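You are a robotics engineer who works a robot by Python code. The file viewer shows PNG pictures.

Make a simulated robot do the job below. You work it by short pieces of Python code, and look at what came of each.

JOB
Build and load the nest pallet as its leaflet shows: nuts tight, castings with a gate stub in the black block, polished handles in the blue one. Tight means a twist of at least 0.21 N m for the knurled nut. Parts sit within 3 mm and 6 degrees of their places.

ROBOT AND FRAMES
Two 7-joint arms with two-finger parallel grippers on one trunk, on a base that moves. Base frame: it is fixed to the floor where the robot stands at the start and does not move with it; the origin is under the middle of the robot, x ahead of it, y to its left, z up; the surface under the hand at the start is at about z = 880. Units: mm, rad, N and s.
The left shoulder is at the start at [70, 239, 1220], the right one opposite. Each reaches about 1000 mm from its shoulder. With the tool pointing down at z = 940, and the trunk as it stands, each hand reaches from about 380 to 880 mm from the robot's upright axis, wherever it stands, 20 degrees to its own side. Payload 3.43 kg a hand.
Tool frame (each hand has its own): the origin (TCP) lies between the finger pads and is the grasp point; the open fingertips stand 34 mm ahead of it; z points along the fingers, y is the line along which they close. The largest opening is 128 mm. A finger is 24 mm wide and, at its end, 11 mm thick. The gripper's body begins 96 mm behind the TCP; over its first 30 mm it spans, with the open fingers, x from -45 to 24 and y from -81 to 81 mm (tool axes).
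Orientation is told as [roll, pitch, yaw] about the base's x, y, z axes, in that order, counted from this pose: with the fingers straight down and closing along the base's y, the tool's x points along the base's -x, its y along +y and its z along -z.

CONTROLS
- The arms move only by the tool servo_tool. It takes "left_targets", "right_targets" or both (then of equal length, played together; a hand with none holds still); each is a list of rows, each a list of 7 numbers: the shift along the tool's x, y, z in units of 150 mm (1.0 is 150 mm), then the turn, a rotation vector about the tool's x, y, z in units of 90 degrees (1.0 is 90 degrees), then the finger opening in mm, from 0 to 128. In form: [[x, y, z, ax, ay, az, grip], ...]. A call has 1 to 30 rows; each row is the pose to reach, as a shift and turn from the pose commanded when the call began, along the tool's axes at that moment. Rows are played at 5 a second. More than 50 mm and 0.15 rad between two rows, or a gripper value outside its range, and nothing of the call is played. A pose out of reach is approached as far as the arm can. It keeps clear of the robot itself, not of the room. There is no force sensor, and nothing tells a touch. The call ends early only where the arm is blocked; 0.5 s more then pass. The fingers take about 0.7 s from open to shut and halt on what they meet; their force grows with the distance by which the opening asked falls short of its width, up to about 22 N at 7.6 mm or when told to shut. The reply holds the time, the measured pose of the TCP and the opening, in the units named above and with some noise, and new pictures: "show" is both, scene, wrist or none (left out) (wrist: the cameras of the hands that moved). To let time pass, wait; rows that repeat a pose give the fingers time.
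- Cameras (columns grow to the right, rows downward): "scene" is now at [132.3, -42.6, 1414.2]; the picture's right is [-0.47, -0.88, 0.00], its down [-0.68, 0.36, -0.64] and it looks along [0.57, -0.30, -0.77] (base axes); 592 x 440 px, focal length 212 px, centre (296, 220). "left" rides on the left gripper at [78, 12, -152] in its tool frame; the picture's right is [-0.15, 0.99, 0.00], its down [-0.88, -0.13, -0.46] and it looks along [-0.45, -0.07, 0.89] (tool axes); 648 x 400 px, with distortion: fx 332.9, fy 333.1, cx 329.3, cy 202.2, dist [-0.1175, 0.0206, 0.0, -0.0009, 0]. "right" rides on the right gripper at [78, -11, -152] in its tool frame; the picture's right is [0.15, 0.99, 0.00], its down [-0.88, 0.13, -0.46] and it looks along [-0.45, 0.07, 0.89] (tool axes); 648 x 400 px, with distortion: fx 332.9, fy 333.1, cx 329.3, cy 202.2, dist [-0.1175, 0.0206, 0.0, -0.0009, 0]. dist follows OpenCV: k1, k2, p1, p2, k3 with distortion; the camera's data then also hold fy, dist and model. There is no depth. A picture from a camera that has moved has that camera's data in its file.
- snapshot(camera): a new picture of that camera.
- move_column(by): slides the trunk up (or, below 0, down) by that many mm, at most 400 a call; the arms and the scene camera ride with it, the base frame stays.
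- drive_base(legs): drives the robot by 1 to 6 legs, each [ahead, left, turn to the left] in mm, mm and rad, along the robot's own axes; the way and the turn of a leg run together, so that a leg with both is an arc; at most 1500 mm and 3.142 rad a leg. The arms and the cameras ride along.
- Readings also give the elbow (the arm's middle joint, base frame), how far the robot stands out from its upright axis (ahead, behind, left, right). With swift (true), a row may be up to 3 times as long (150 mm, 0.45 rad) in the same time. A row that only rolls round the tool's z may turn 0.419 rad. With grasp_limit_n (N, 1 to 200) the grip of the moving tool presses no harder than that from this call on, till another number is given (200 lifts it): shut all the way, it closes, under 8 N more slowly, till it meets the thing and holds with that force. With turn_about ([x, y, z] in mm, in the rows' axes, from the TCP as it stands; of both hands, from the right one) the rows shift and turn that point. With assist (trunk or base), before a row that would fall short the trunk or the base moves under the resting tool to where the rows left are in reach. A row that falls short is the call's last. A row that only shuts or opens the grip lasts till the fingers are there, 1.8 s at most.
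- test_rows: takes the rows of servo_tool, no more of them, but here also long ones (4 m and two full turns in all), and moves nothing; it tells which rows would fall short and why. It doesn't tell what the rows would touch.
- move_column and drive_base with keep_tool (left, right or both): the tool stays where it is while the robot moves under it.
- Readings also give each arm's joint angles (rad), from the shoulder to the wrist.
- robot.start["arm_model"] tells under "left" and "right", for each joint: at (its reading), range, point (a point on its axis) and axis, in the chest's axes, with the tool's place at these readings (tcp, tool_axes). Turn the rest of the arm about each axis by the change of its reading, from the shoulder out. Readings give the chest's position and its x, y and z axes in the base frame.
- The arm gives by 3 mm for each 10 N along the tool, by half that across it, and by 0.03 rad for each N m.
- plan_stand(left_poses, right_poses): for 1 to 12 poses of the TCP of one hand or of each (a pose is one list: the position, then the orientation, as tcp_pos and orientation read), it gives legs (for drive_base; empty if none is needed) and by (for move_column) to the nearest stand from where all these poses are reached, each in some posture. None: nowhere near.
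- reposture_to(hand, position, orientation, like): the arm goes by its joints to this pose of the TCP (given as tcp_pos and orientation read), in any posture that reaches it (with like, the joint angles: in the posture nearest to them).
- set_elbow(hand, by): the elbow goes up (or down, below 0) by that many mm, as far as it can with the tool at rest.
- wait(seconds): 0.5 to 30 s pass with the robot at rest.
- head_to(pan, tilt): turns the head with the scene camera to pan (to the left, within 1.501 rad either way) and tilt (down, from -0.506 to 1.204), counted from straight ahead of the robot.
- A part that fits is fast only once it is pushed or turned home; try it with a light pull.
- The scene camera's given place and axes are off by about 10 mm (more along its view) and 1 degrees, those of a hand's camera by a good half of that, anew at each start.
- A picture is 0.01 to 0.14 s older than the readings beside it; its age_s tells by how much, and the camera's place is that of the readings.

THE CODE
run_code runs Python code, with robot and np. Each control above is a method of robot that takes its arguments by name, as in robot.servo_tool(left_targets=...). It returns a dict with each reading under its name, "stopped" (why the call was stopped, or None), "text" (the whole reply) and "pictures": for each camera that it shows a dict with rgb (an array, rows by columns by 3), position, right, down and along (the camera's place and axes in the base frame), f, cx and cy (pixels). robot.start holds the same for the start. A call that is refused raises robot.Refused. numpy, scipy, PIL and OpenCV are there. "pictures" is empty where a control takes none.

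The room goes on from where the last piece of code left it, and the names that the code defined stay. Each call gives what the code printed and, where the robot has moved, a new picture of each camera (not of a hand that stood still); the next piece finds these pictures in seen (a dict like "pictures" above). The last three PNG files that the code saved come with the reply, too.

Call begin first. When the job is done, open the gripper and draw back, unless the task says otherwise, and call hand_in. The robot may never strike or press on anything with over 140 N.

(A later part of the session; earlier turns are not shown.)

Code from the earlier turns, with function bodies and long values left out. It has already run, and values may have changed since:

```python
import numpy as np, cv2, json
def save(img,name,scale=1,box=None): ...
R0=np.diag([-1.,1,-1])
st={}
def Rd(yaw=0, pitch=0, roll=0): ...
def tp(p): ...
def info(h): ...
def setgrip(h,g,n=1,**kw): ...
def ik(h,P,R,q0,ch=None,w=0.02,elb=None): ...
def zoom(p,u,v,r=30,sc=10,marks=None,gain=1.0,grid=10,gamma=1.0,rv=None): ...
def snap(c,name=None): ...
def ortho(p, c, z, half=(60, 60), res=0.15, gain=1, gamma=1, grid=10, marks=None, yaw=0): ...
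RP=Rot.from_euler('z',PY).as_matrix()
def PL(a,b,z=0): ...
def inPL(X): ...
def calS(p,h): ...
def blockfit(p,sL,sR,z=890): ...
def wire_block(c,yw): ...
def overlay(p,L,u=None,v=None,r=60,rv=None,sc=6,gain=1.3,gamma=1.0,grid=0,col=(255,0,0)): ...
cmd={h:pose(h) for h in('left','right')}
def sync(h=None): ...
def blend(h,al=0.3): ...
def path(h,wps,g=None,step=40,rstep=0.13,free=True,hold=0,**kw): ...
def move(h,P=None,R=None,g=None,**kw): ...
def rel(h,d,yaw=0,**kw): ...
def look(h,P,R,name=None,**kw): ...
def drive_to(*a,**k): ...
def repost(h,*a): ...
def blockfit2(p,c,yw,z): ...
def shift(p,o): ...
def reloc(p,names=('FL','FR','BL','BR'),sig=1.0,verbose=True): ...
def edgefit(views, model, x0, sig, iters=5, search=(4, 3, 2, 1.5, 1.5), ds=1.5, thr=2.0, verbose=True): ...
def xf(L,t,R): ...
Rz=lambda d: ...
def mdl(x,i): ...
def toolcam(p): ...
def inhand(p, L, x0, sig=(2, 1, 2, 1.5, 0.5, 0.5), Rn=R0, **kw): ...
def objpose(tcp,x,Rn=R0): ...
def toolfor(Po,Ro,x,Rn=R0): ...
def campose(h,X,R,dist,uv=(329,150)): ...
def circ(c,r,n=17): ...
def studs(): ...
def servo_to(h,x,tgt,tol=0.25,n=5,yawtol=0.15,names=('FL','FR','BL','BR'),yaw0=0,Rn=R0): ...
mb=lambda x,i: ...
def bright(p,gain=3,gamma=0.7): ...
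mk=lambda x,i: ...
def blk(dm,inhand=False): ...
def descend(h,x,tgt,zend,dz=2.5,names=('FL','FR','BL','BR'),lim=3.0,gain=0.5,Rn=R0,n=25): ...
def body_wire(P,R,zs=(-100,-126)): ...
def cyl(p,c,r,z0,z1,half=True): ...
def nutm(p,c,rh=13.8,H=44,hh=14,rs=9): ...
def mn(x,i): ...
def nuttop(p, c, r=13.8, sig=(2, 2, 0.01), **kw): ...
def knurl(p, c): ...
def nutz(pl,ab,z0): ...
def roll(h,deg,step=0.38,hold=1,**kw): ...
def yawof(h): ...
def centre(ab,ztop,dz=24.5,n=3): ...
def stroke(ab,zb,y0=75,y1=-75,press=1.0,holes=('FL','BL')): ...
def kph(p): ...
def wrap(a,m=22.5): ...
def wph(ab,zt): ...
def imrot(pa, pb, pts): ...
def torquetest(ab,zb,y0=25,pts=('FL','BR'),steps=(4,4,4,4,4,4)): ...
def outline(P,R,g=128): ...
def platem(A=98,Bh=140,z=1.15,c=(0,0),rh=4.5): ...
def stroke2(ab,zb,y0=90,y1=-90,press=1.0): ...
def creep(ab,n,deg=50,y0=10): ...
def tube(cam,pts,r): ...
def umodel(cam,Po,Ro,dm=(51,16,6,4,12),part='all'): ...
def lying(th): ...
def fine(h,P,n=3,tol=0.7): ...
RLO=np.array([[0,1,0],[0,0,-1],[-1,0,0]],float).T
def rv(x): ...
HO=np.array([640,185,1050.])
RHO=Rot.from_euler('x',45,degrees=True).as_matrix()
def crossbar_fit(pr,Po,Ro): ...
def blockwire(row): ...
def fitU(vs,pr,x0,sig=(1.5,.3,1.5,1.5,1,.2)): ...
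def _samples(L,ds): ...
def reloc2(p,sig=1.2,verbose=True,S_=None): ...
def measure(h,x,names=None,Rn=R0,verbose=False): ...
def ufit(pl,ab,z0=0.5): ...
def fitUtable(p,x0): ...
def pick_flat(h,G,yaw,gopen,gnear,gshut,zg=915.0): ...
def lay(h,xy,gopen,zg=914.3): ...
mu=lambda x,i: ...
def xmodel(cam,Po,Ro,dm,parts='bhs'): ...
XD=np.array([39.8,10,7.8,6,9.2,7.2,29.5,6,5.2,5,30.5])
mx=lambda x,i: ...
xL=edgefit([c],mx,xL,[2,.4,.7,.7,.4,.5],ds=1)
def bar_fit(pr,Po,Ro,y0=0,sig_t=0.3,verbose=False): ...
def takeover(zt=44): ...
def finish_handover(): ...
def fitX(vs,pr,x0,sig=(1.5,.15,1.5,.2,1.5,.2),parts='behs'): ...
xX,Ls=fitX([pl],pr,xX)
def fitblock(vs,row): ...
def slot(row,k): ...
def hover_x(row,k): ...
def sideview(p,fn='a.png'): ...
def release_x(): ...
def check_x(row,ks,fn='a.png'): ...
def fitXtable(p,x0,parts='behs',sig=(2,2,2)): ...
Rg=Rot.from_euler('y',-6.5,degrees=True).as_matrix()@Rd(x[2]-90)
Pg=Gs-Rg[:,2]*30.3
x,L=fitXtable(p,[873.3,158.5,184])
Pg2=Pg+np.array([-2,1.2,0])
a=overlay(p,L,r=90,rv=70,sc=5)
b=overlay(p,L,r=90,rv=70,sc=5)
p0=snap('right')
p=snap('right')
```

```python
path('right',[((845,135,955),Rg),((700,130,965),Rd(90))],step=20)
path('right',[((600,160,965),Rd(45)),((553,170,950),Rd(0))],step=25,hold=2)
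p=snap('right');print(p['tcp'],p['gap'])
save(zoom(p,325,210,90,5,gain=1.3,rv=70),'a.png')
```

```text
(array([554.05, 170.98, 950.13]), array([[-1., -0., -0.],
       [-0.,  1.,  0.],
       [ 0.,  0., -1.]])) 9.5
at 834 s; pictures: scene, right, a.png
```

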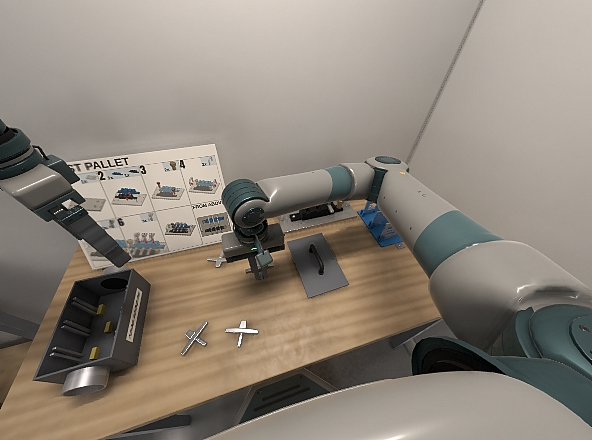

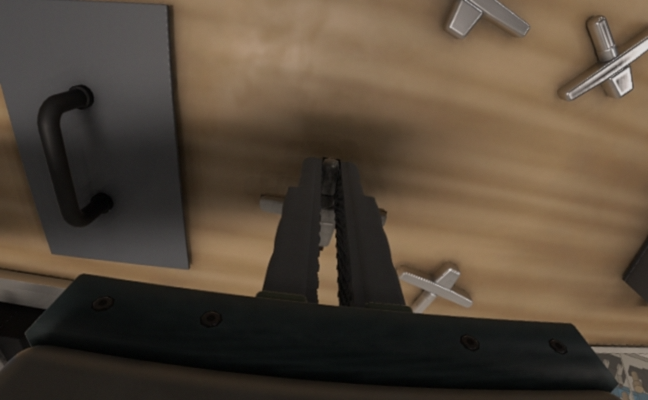

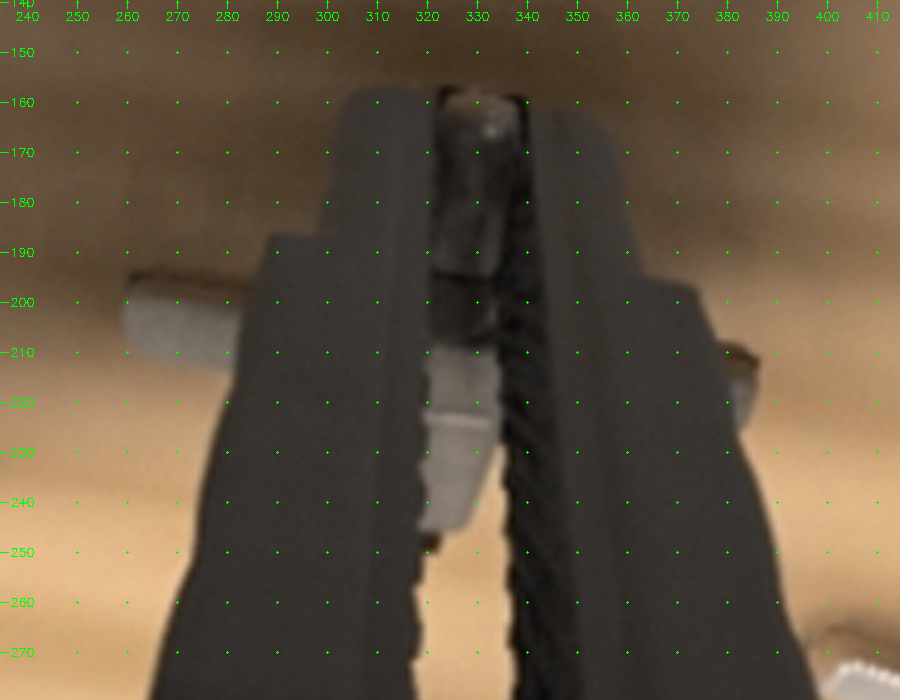

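```python
lay('right',(553,170),40,zg=915.8)
move('right',(700,-100,1090),Rd(0),g=40)
p=look('left',(572,170,965),Rd(0),g=96)
x,L=fitXtable(p,[570,170,90]);print(x)
save(overlay(p,L,r=90,rv=70,sc=5),'a.png')
```

```text
lay [552.33 169.33 916.5 ]
edgefit n 171 of 205 mad 0.2
[569.08 169.74  89.9 ]
at 847 s; pictures: scene, right, left, a.png
```

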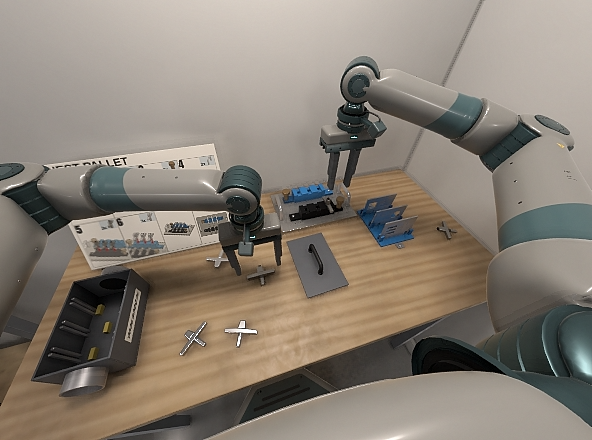

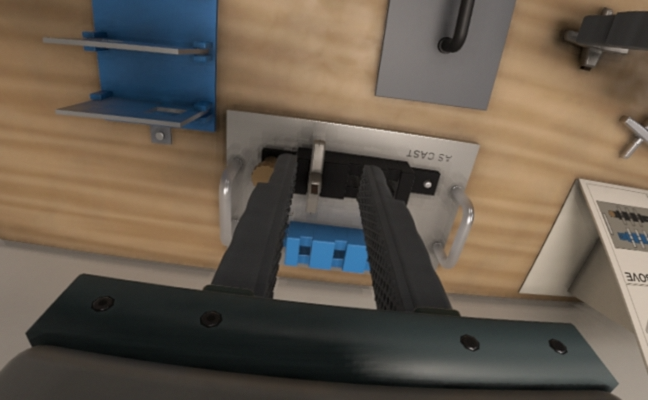

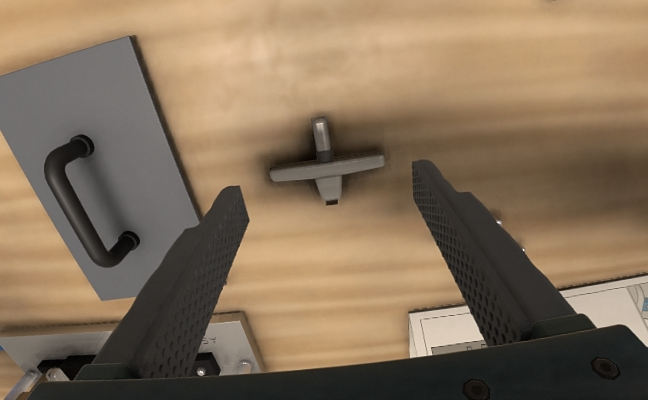

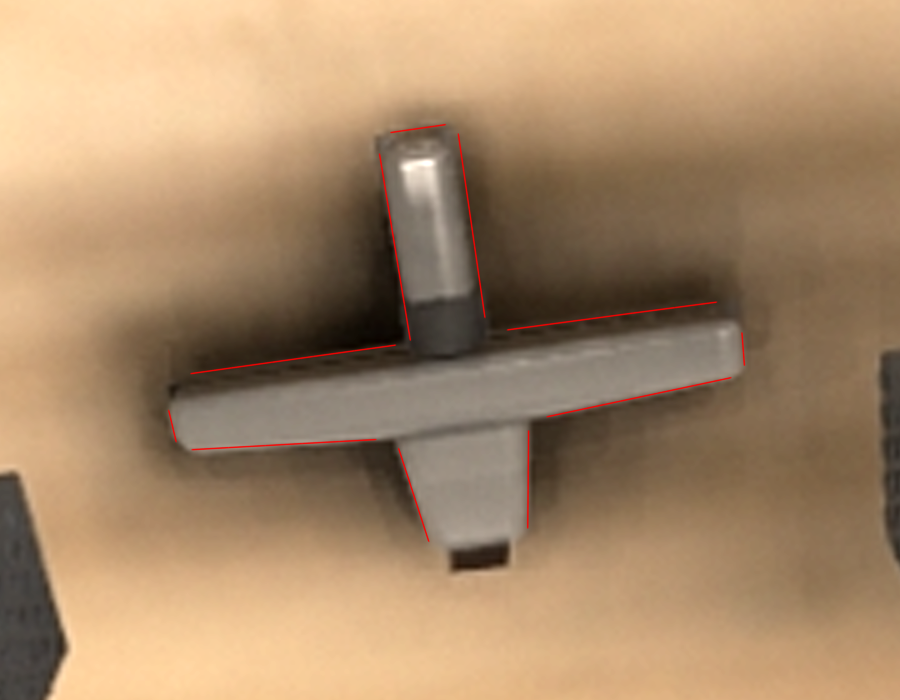

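```python
G=np.array([x[0],x[1],0])+lying(x[2])@[0,0,4]
pick_flat('left',G,x[2]-90,96,82,55,zg=914.6)
print(HO,RHO,RLO)
```

```text
hover [-1.29 -0.77 -0.36]
down [ 0.1   0.54 -0.86]
gap 82.5 79.5 79.5
[ 640.  185. 1050.] [[ 1.    0.    0.  ]
 [ 0.    0.71 -0.71]
 [ 0.    0.71  0.71]] [[ 0.  0. -1.]
 [ 1.  0.  0.]
 [ 0. -1.  0.]]
at 853 s; pictures: scene, left
```

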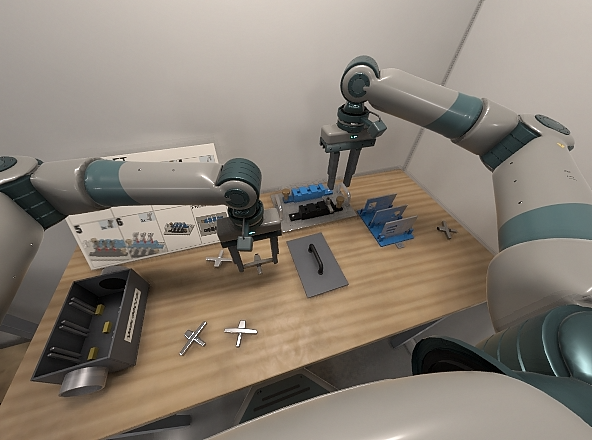

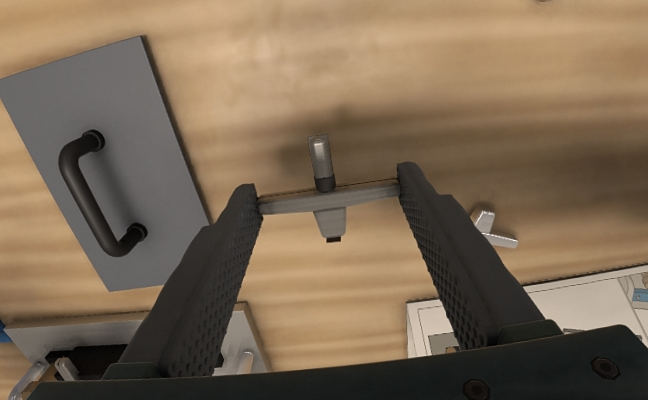

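```python
def present():
    global xL
    xL=np.array([4,0,29,0,0,0.])
    move('left',*toolfor(HO,RHO,xL,RLO),hold=2)
    move('right',HO+RHO@[0,0,105],RHO@R0,g=36,hold=2)
    pl=snap('left');pr=snap('right');tc=toolcam(pl)
    m=lambda x,i:xmodel(tc['position'],*objpose((np.zeros(3),np.eye(3)),x,RLO),XD,'bhs')
    xL=edgefit([tc],m,xL,[2,.3,.5,1.5,.3,1.5],search=(3,2,1.5),iters=4,ds=1);print('xL',xL);Lt=m(xL,0)
    xL[3:]=0
    Po,Ro=objpose(pl['tcp'],xL,RLO);x,Lw=bar_fit(pr,Po,Ro,verbose=True);print('bar',x)
    xL[2]-=x[0]
    save(np.hstack([overlay(tc,Lt,r=85,rv=70,sc=5),overlay(pr,Lw,r=85,rv=70,sc=5)]),'a.png');print(xL)
present()
```

```text
edgefit n 162 of 197 mad 0.19
xL [ 3.99 -0.1  29.83  0.4   0.15 -0.71]
edgefit n 66 of 86 mad 0.1
bar [0.62 5.88]
[ 3.99 -0.1  29.21  0.    0.    0.  ]
at 859 s; pictures: scene, right, left, a.png
```

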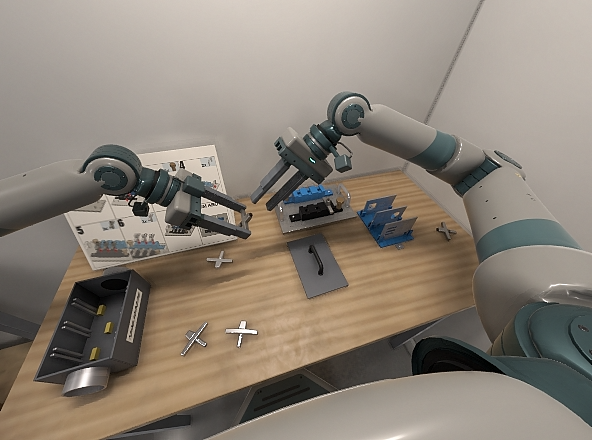

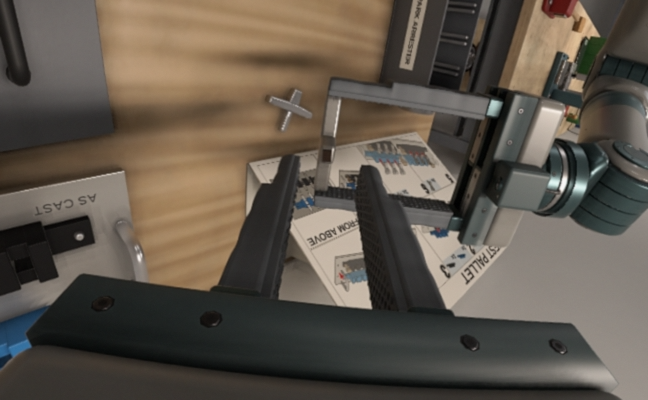

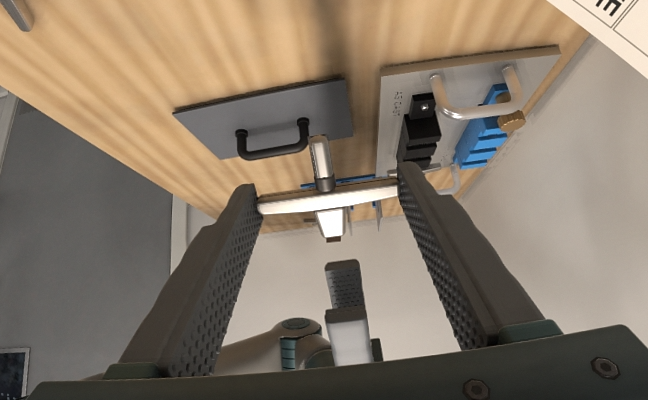

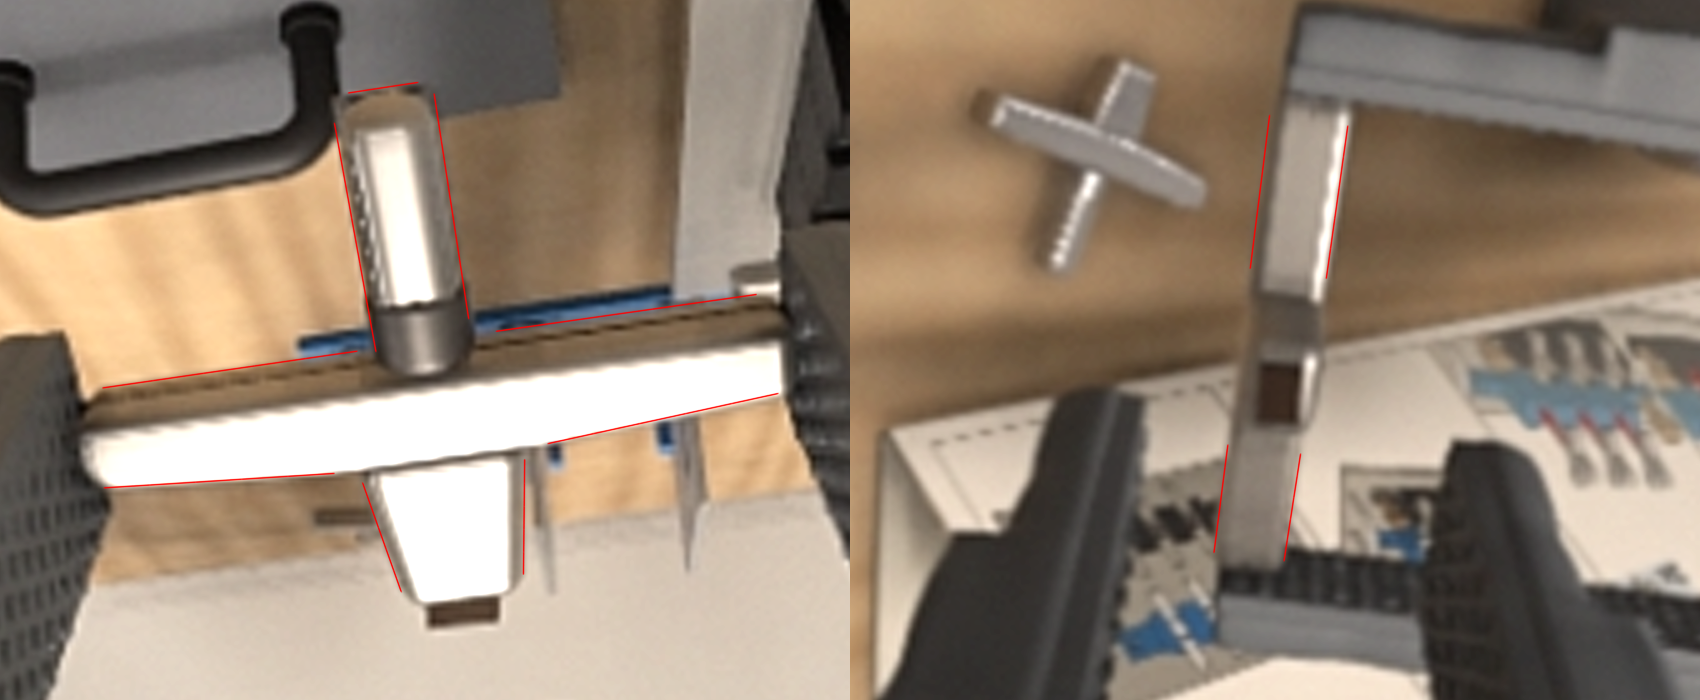

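```python
save(takeover(),'a.png')
```

```text
[0.23 4.78] [-0.08  2.3  -1.81]
[0.19 5.74] [-0.23 -0.31 -0.32]
at 861 s; pictures: scene, right, a.png
```

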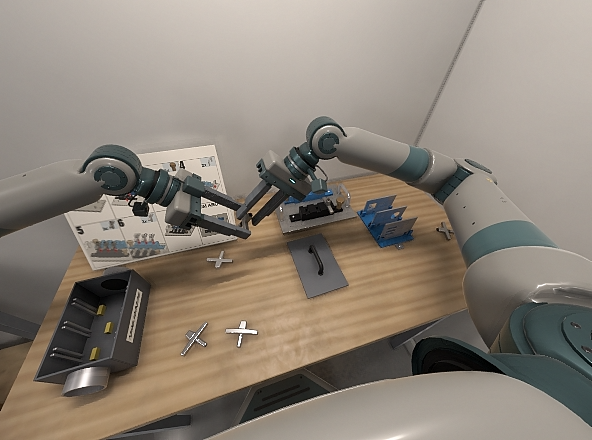

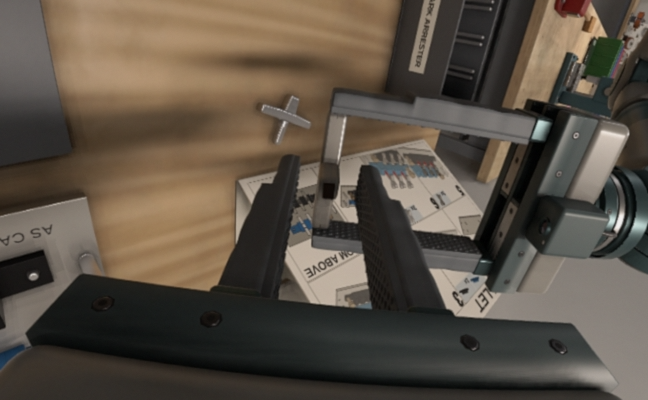

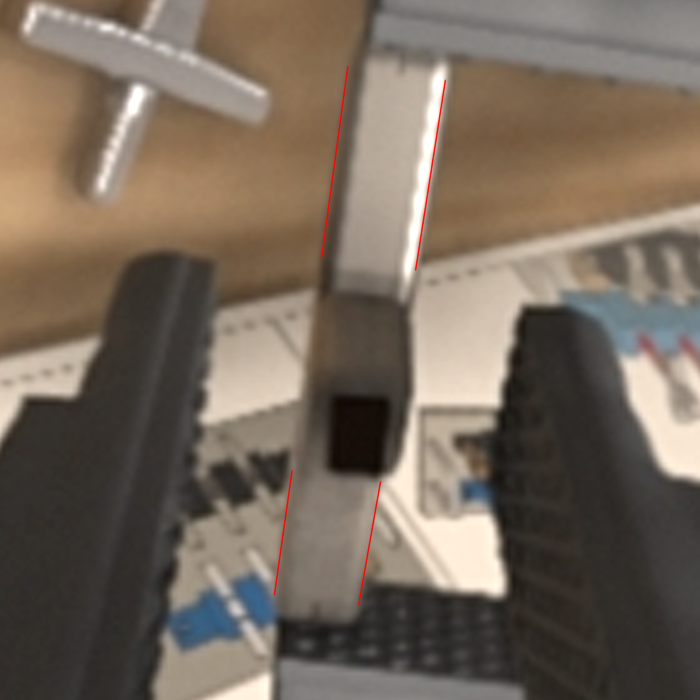

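```python
finish_handover()
print([slot(r_,k) for r_ in(-1,1) for k in(-1,0,1)])
def gauge(b=40,z=100,a=-40):
    global xX
    xX=np.array([0,0,44,0,0,0.])
    path('right',[((720,60,1090),Rd(0,0,20)),toolfor(PL(a,b,z),RP,xX)],hold=2)
    pl=reloc2(look('left',(705,100,1040),Rd(-62,-48),step=30));pr=reloc2(snap('right'))
    xX,Ls=fitX([pl],pr,xX);print(xX,pr['gap'])
    save(overlay(pl,Ls[0],r=70,rv=60,sc=7,gain=1.4,gamma=.9)[::-1,::-1],'a.png')
gauge()
```

```text
17.6 11.6
[(np.float64(-47.70835167930078), np.float64(-39.832224865652044)), (np.float64(-47.48928101061992), np.float64(0.167775134347953)), (np.float64(-47.270210341939055), np.float64(40.167775134347956)), (np.float64(47.267988828913694), np.float64(-40.70748389142606)), (np.float64(47.442838626348724), np.float64(-0.7074838914260554)), (np.float64(47.617688423783754), np.float64(39.29251610857394))]
reloc2 [-0.11 -0.2  -1.09] n 390 inl 294
reloc2 [1.03 0.64 1.42] n 345 inl 323
edgefit n 141 of 203 mad 0.22
[ 0.46  0.01 44.88  0.02 -0.16  0.09] 11.6
at 871 s; pictures: scene, right, left, a.png
```

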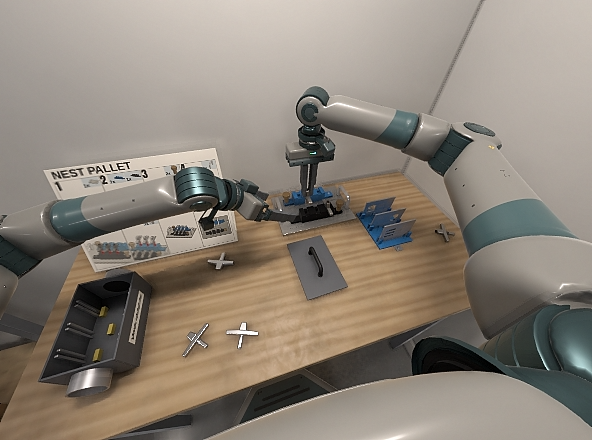

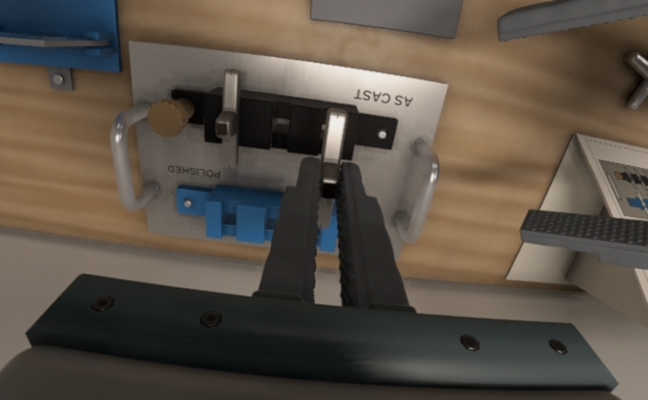

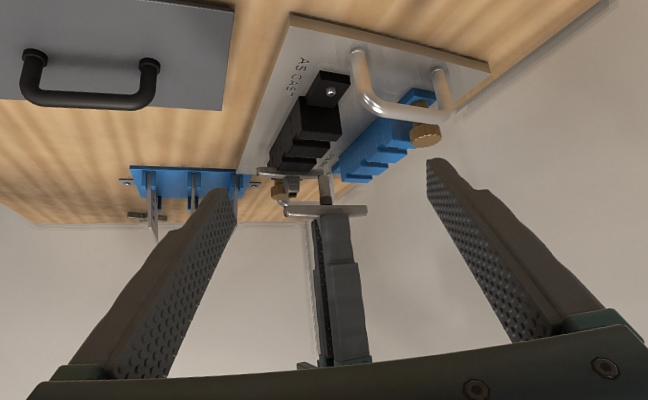

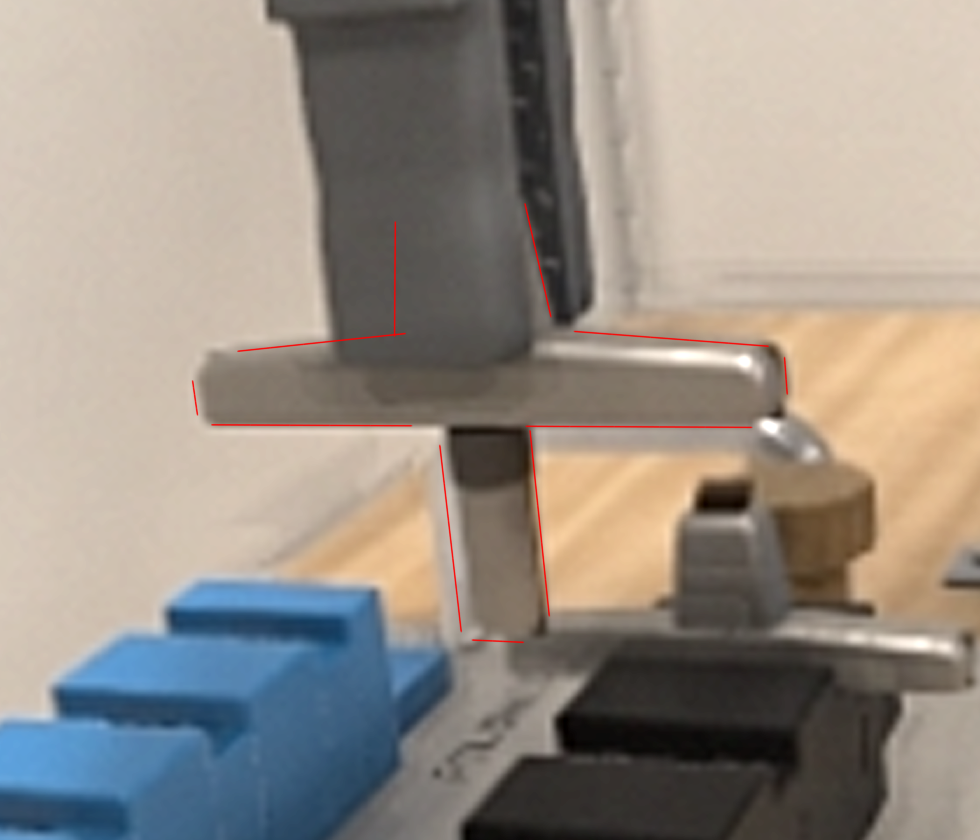

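```python
ab,p=hover_x(-1,0)
p=descend('right',xX,ab,27,dz=2.5,lim=2.5)
sideview(p)
```

```text
at [-48.14   0.53  71.38] [ 0.25 -0.11 -0.22]
 at [-47.57   0.07  68.54] [ 0.25  0.01 -0.22]
[-47.12   0.43  65.83] [ 0.25  0.01 -0.22] lag [-0.25 -0.45  0.41]
[-47.03   0.01  63.13] [ 0.25 -0.11 -0.22] lag [-0.44 -0.16  0.61]
[-46.52   0.36  60.42] [ 0.25  0.01 -0.22] lag [-1.27 -0.44  0.82]
[-47.27   0.23  58.58] [ 0.25 -0.11 -0.22] lag [-0.92 -0.41  0.15]
[-47.43   0.55  56.97] [ 0.25 -0.11 -0.22] lag [-0.87 -0.76 -0.73]
[-47.66   0.38  54.21] [ 0.25 -0.45 -0.22] lag [-0.4  -0.78 -0.47]
[-47.67   0.03  51.91] [ 0.25 -0.45 -0.22] lag [-0.3  -0.54 -0.67]
[-47.43   0.56  48.98] [ 0.19 -0.05 -0.22] lag [-0.77 -1.04 -0.24]
[-47.23   0.09  46.19] [ 0.19 -0.05 -0.22] lag [-0.99 -0.77  0.05]
[-47.5   -0.4   43.69] [ 0.3  -0.16 -0.16] lag [-0.77 -0.15  0.05]
[-47.17   0.19  41.02] [ 0.25  0.01 -0.16] lag [-1.23 -0.5   0.22]
[-47.56   0.    38.48] [ 0.25 -0.28 -0.1 ] lag [-0.78 -0.32  0.26]
[-47.55   0.71  36.5 ] [ 0.25 -0.28 -0.1 ] lag [-0.74 -0.94 -0.26]
[-47.6    0.76  33.91] [ 0.25 -0.33 -0.1 ] lag [-0.62 -1.26 -0.17]
[-47.67   0.67  32.44] [ 0.19 -0.45 -0.16] lag [-0.4  -1.51 -1.21]
[-47.71   0.66  32.46] [ 0.25 -0.51 -0.16] lag [-0.22 -1.71 -3.72]
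at 884 s; pictures: scene, right, a.png
```

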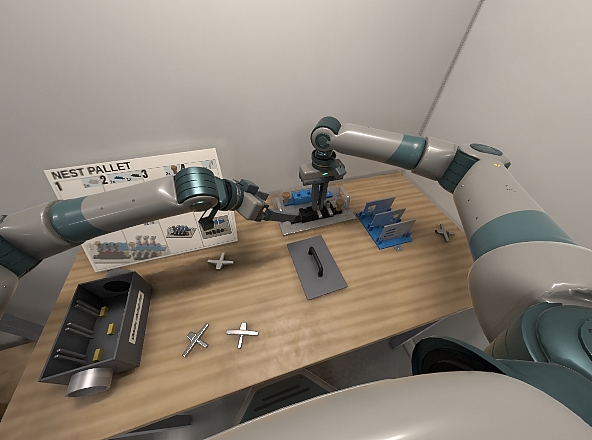

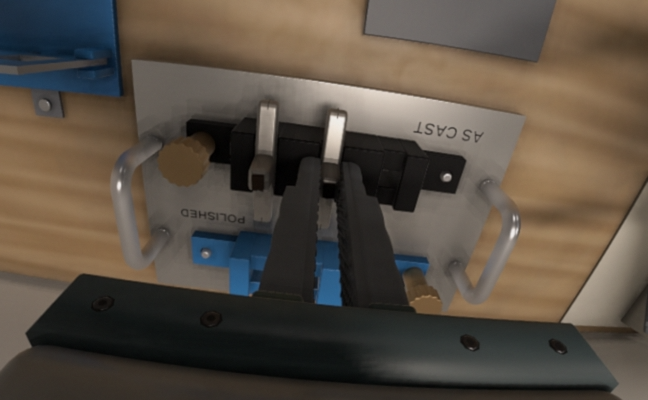

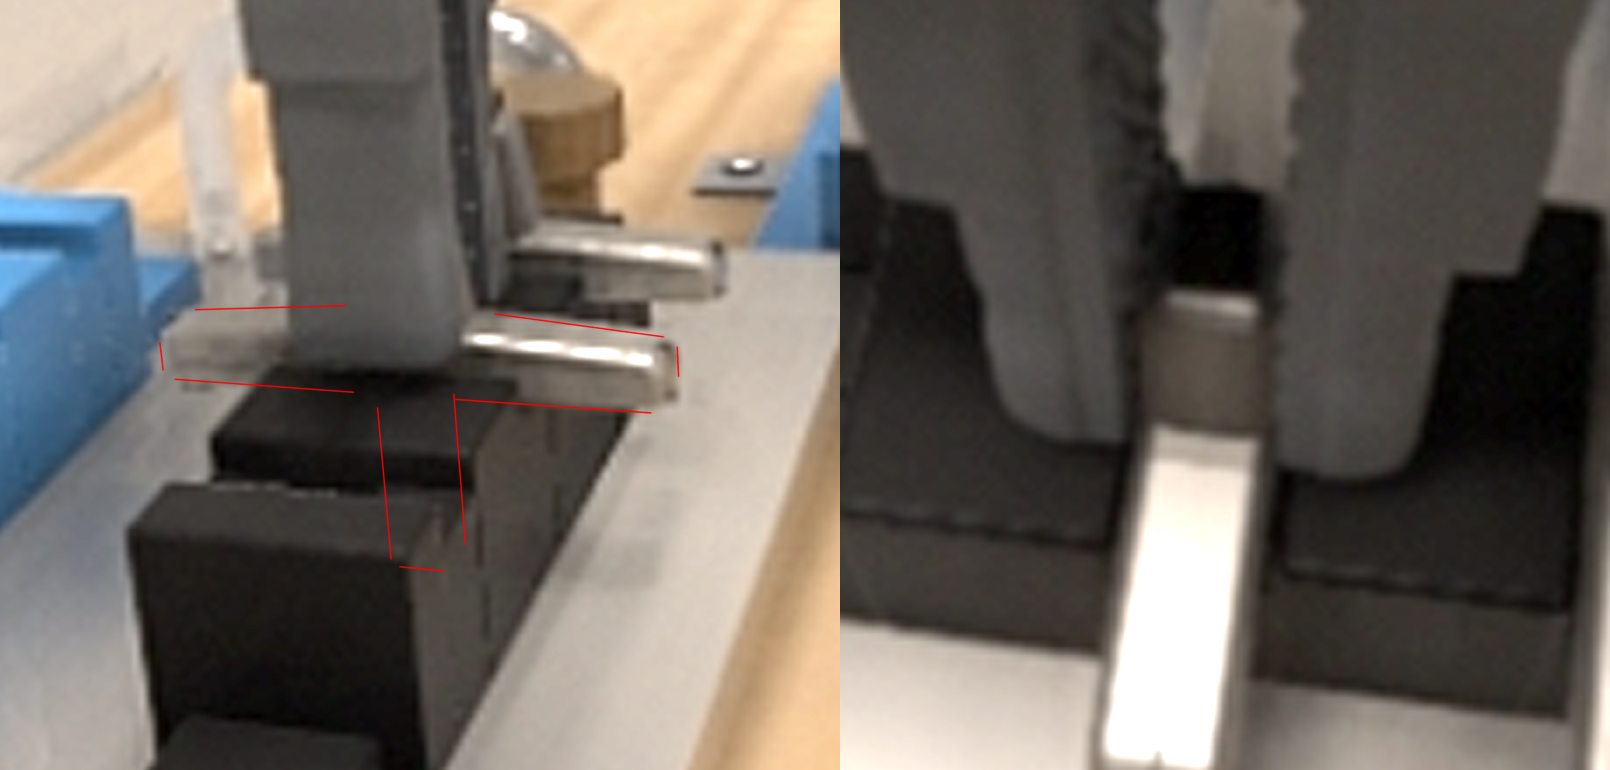

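```python
release_x();check_x(-1,[-1,0])
path('left',[((620,290,1130),Rd(-60,-30)),((580,440,1150),Rd(-45))])
info('left'); info('right')
```

```text
slot -1 -1 [ 0.12 -0.19 32.36 -2.27 -1.14  2.07]
slot -1 0 [ 0.01  0.43 32.99 -0.61 -1.39  2.3 ]
left P [ 578.36  439.36 1149.4 ] rpy [ -0.17   0.   -45.32] gap 112.6 q [ 1.8   0.93 -1.47  2.25  1.86 -1.7   0.55] elb [ 468.  756. 1334.] t 890.4 
right P [ 758.69  -76.93 1043.3 ] rpy [-0.06 -0.11  0.11] gap 128.1 q [ 1.45  0.79 -1.35  1.72  1.5  -1.71  0.93] elb [ 527. -324. 1236.] t 890.4 
at 890 s; pictures: scene, right, left, a.png
```

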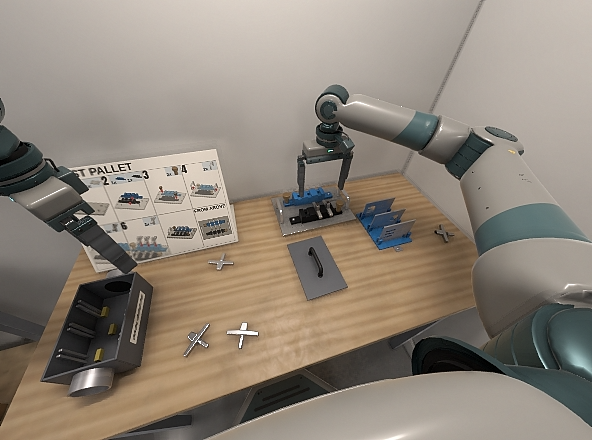

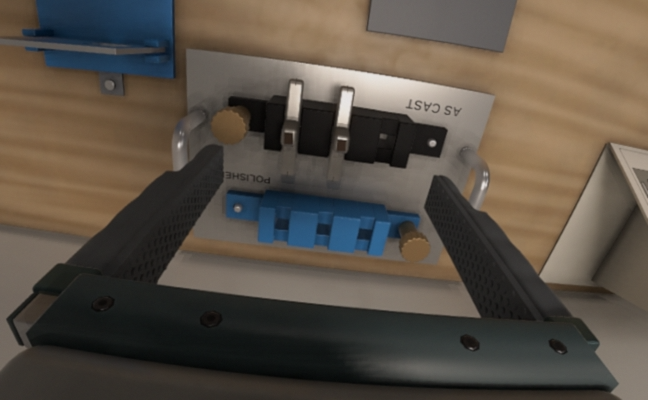

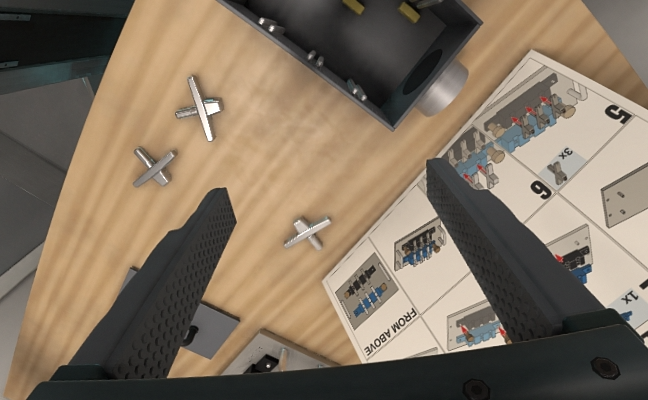

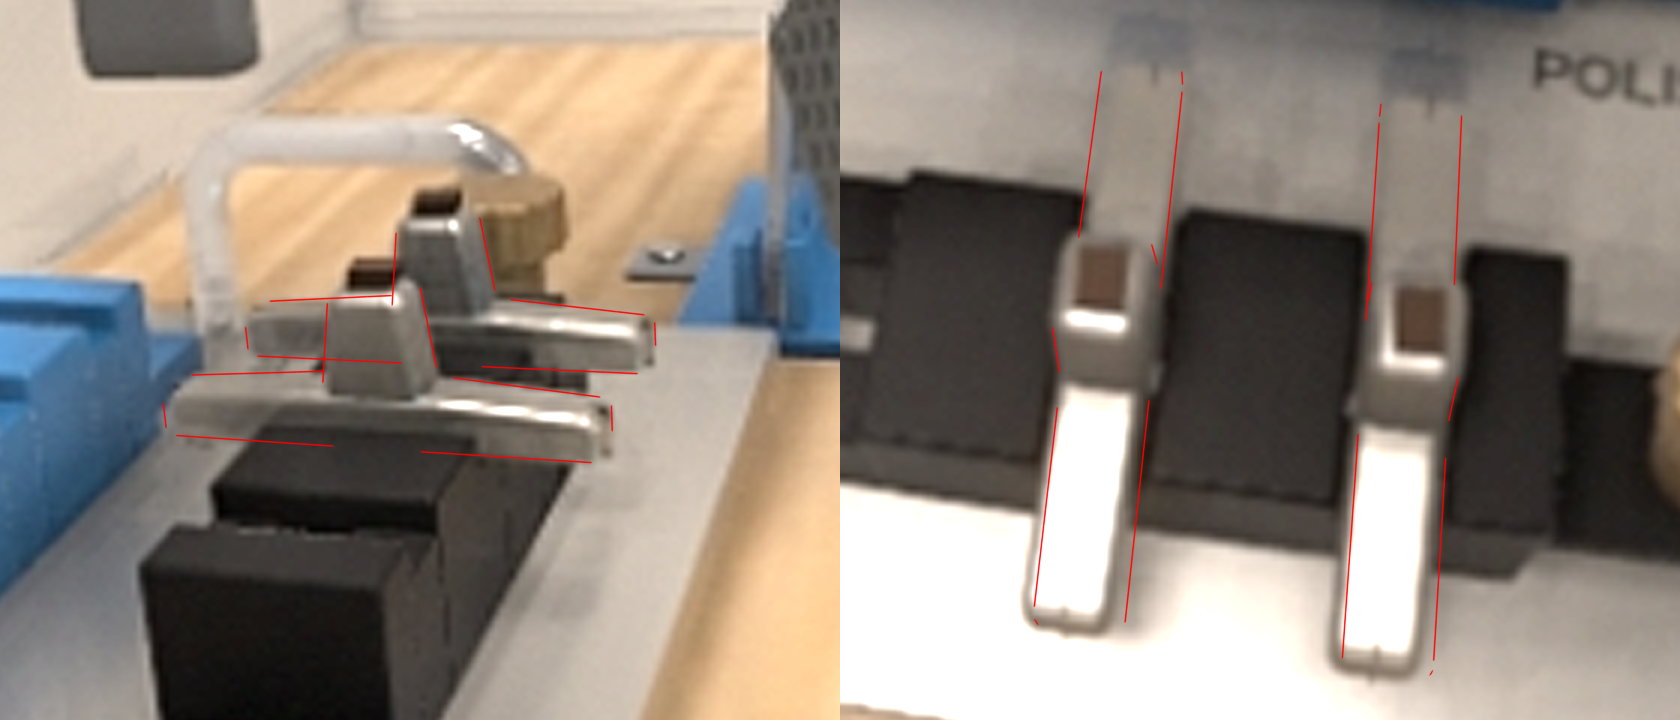

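```python
move('right',(740,-100,1080),Rd(0),g=96)
drive_to(-40,265)
info('right');info('left')
q=np.array(st['right_joints']) if 'right_joints' in st else None
print([k for k in st.keys()])
```

```text
base (array([-38.02, 262.55]), 0.00599999999999995) None
right P [ 570.37  -25.32 1079.3 ] rpy [-0.06  0.06  0.11] gap 95.7 q [ 1.5   0.85 -1.32  1.78  1.56 -1.77  0.93] elb [ 343. -271. 1252.] t 894.1 
left P [ 410.69  512.11 1150.8 ] rpy [ -0.23   0.23 -45.26] gap 112.6 q [ 1.8   0.92 -1.47  2.25  1.86 -1.7   0.55] elb [ 299.  830. 1336.] t 894.1 
['stopped', 'text', 'time_s', 'left_tcp_pos', 'left_orientation', 'left_finger_gap', 'left_joint angles', 'left_elbow', 'right_tcp_pos', 'right_orientation', 'right_finger_gap', 'right_joint angles', 'right_elbow', 'trunk travel left (down, up)', 'robot x, y, heading', 'stands out', 'chest position', 'chest axes', 'head pan, tilt', "left joints allow a turn about the tool's z of", "right joints allow a turn about the tool's z of", 'right hand out of reach, approached as far as the arm can', 'left hand out of reach, approached as far as the arm can']
at 894 s; pictures: scene, right, left
```

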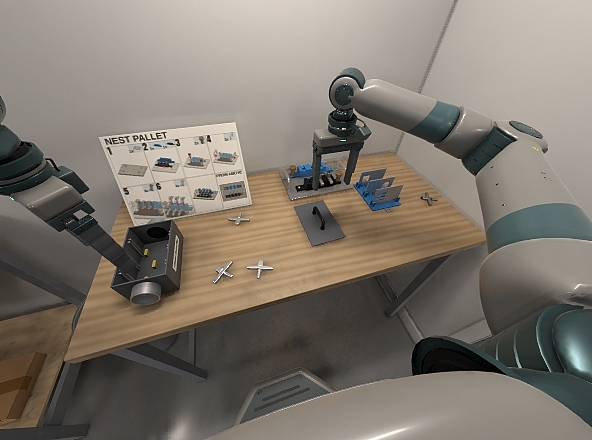

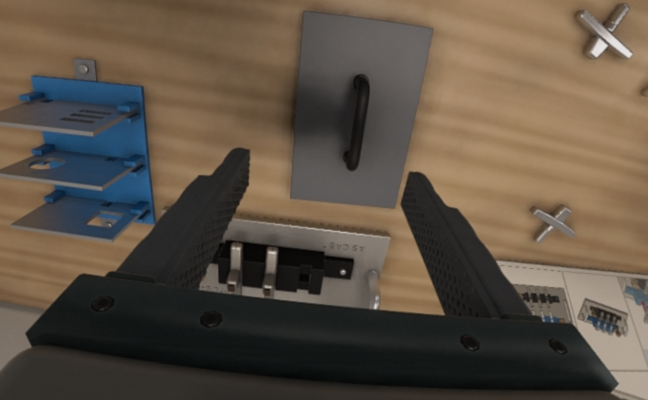

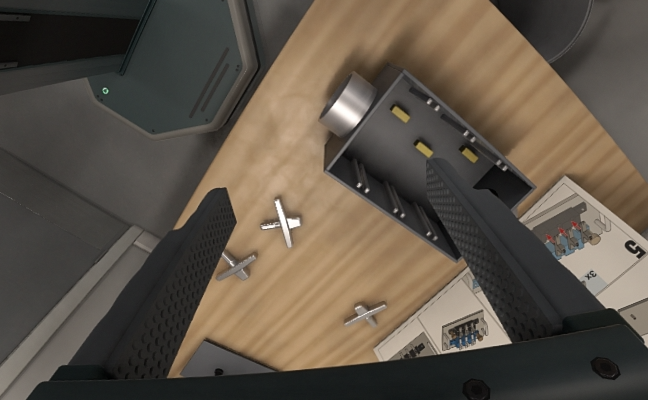

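```python
q=np.array(st['right_joint angles'])
for P_,R_ in [((560,-150,1080),Rd(-10)),((550,-300,1080),Rd(-30)),((545,-420,1060),Rd(-40)),((555,-440,1000),Rd(-45)),((560,-480,915),Rd(-45))]:
    q,e,el=ik('right',np.array(P_,float),R_,q);print(P_,q,e,el)
```

```text
(560, -150, 1080) [ 1.48  1.05 -1.31  1.7   1.55 -1.76  0.83] 0.0 [ 278. -326. 1253.]
(550, -300, 1080) [ 1.48  1.2  -1.3   1.47  1.52 -1.75  0.8 ] 0.0 [ 222. -358. 1258.]
(545, -420, 1060) [ 1.47  1.22 -1.32  1.14  1.47 -1.7   0.62] 0.0 [ 214. -362. 1256.]
(555, -440, 1000) [ 1.37  1.18 -1.33  1.02  1.48 -1.58  0.63] 0.0 [ 228. -354. 1237.]
(560, -480, 915) [ 1.25  1.07 -1.34  0.71  1.51 -1.43  0.42] 0.0 [ 260. -331. 1201.]
at 894 s; pictures: none, as the robot has not moved
```

```python
path('right',[((550,-300,1080),Rd(-30)),((545,-420,1050),Rd(-45))],hold=2);info('right')
p=snap('right','c6a')
save(ortho(p,(560,-480),888,(90,110),0.25,gain=1.3),'a.png')
```

```text
right P [ 544.19 -418.17 1048.9 ] rpy [  0.4   -0.11 -44.92] gap 95.7 q [ 1.38  1.23 -1.21  1.18  1.45 -1.71  0.73] elb [ 208. -367. 1243.] t 897.7
at 898 s; pictures: scene, right, a.png
```

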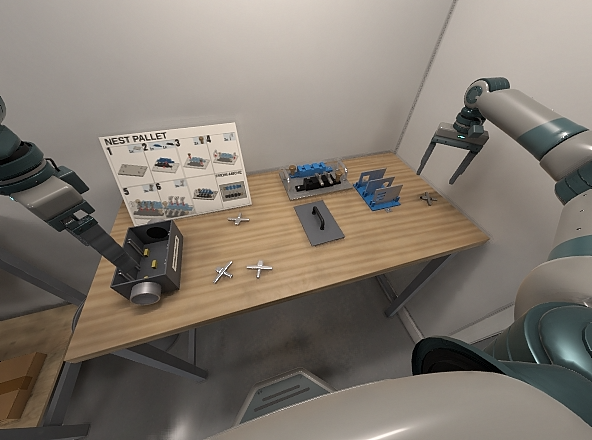

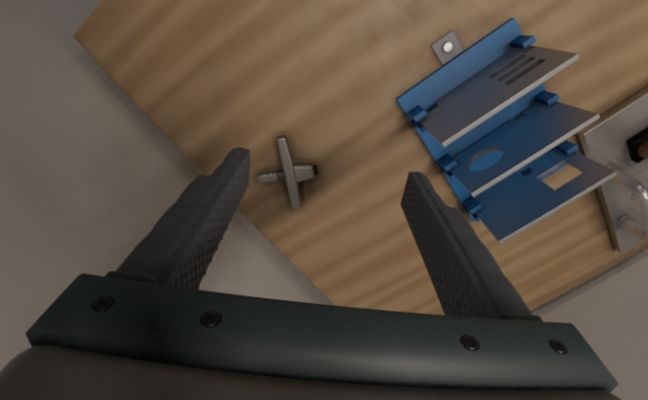

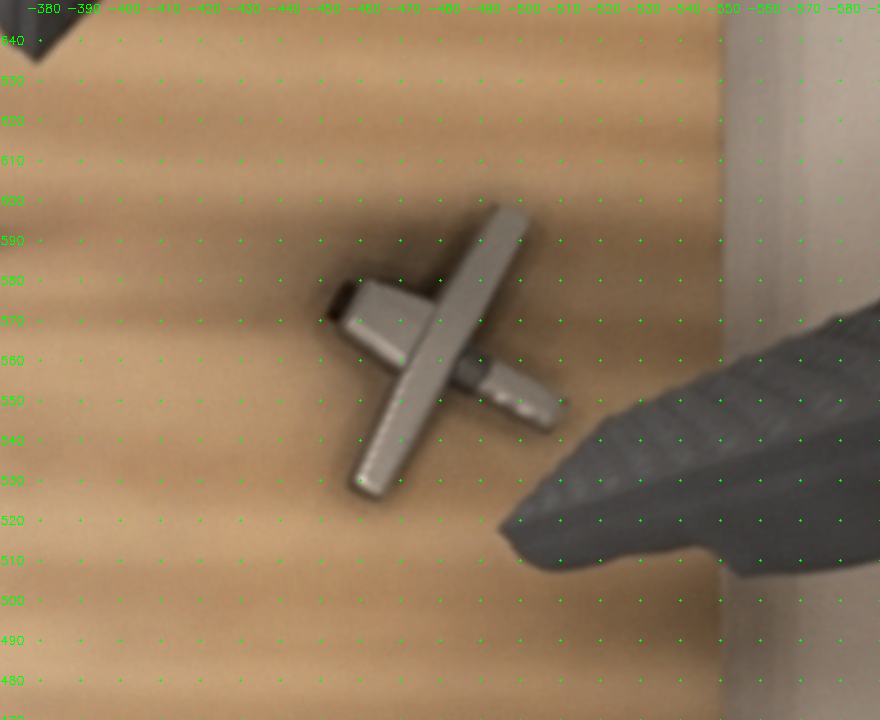

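```python
x,L=fitXtable(p,[560,-483.5,153]);print(x)
G=np.array([x[0],x[1],0])+lying(x[2])@[0,0,4];yw=x[2]-270
print(outline(np.array([G[0],G[1],915]),Rd(yw),96).round())
q=np.array(st['right_joint angles'])
for P_,R_ in [((545,-420,1050),Rd(-80)),((550,-440,1030),Rd(yw)),((G[0],G[1],915),Rd(yw))]:
    q,e,el=ik('right',np.array(P_,float),R_,q);print(P_,q,e,el)
path('right',[((545,-425,1045),Rd(yw)),((G[0],G[1]+15,1000),Rd(yw)),((G[0],G[1],965),Rd(yw))],step=25,hold=2);info('right')
p=snap('right');x,L=fitXtable(p,x);print(x)
save(overlay(p,L,r=90,rv=70,sc=5),'a.png')
```

```text
edgefit n 165 of 205 mad 0.21
[ 560.2  -483.71  151.31]
[[ 614. -509.  881.]
 [ 510. -452.  881.]
 [ 633. -519. 1011.]
 [ 491. -441. 1011.]
 [ 541. -520. 1041.]
 [ 642. -396. 1065.]
 [ 590. -368. 1065.]
 [ 605. -401. 1050.]
 [ 562. -480. 1151.]]
(545, -420, 1050) [ 1.38  1.21 -1.2   1.14  1.43 -1.71  1.32] 0.0 [ 215. -362. 1242.]
(550, -440, 1030) [ 1.35  1.18 -1.19  1.05  1.41 -1.68  1.92] 0.0 [ 224. -357. 1235.]
(np.float64(562.1172642288983), np.float64(-480.1990957362666), 915) [ 1.2   1.05 -1.2   0.7   1.42 -1.47  1.7 ] 0.0 [ 262. -329. 1191.]
right P [ 563.53 -479.9   965.7 ] rpy [   0.06    0.06 -118.72] gap 95.7 q [ 1.33  1.11 -1.31  0.79  1.47 -1.53  1.75] elb [ 248. -343. 1221.] t 901.3 
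edgefit n 184 of 203 mad 0.31
[ 562.13 -483.46  151.85]
at 901 s; pictures: scene, right, a.png
```

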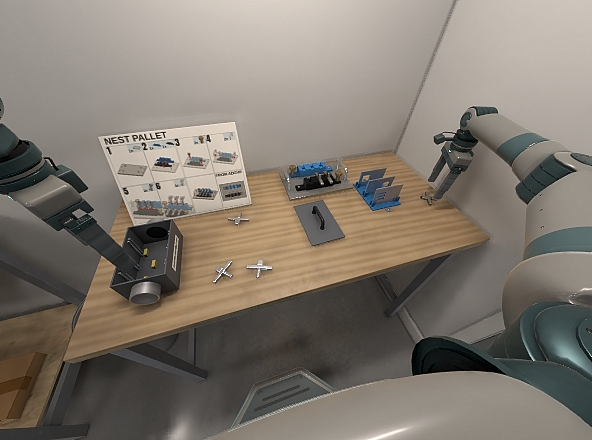

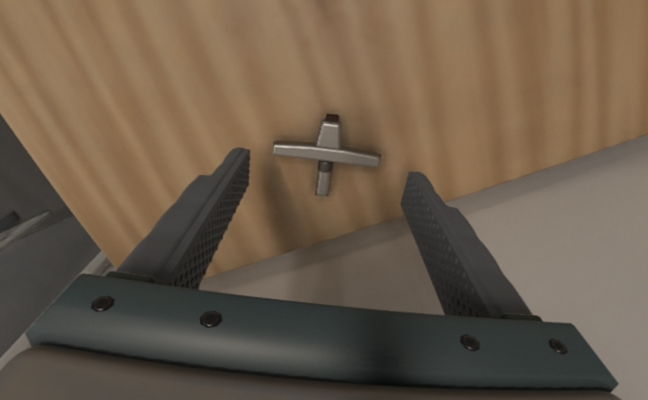

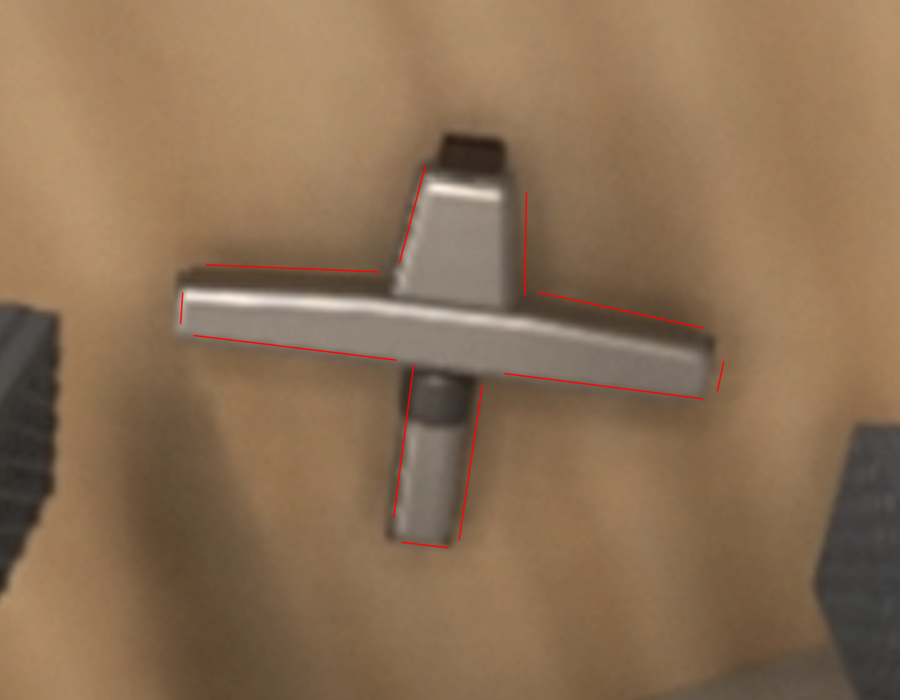

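```python
x=np.array([561.1,-482.9,151.7]);G=np.array([x[0],x[1],0])+lying(x[2])@[0,0,4];yw=x[2]-270
pick_flat('right',G,yw,96,82,55,zg=914.6)
assert 76<st['right_finger_gap']<82
path('right',[((550,-440,1060),Rd(yw)),((530,-300,1070),Rd(-70)),((500,-100,1070),Rd(0)),((420,80,1070),Rd(50))],step=35,hold=1);info('right')
```

```text
hover [-0.21 -0.1  -1.14]
down [0.72 0.15 0.76]
gap 82.0 79.2 79.2
right P [ 419.9    81.25 1073.9 ] rpy [-0.11 -0.23 49.79] gap 79.2 q [ 1.4   0.75 -1.2   2.28  1.63 -1.84  0.65] elb [ 363. -241. 1219.] t 916.2
at 916 s; pictures: scene, right
```

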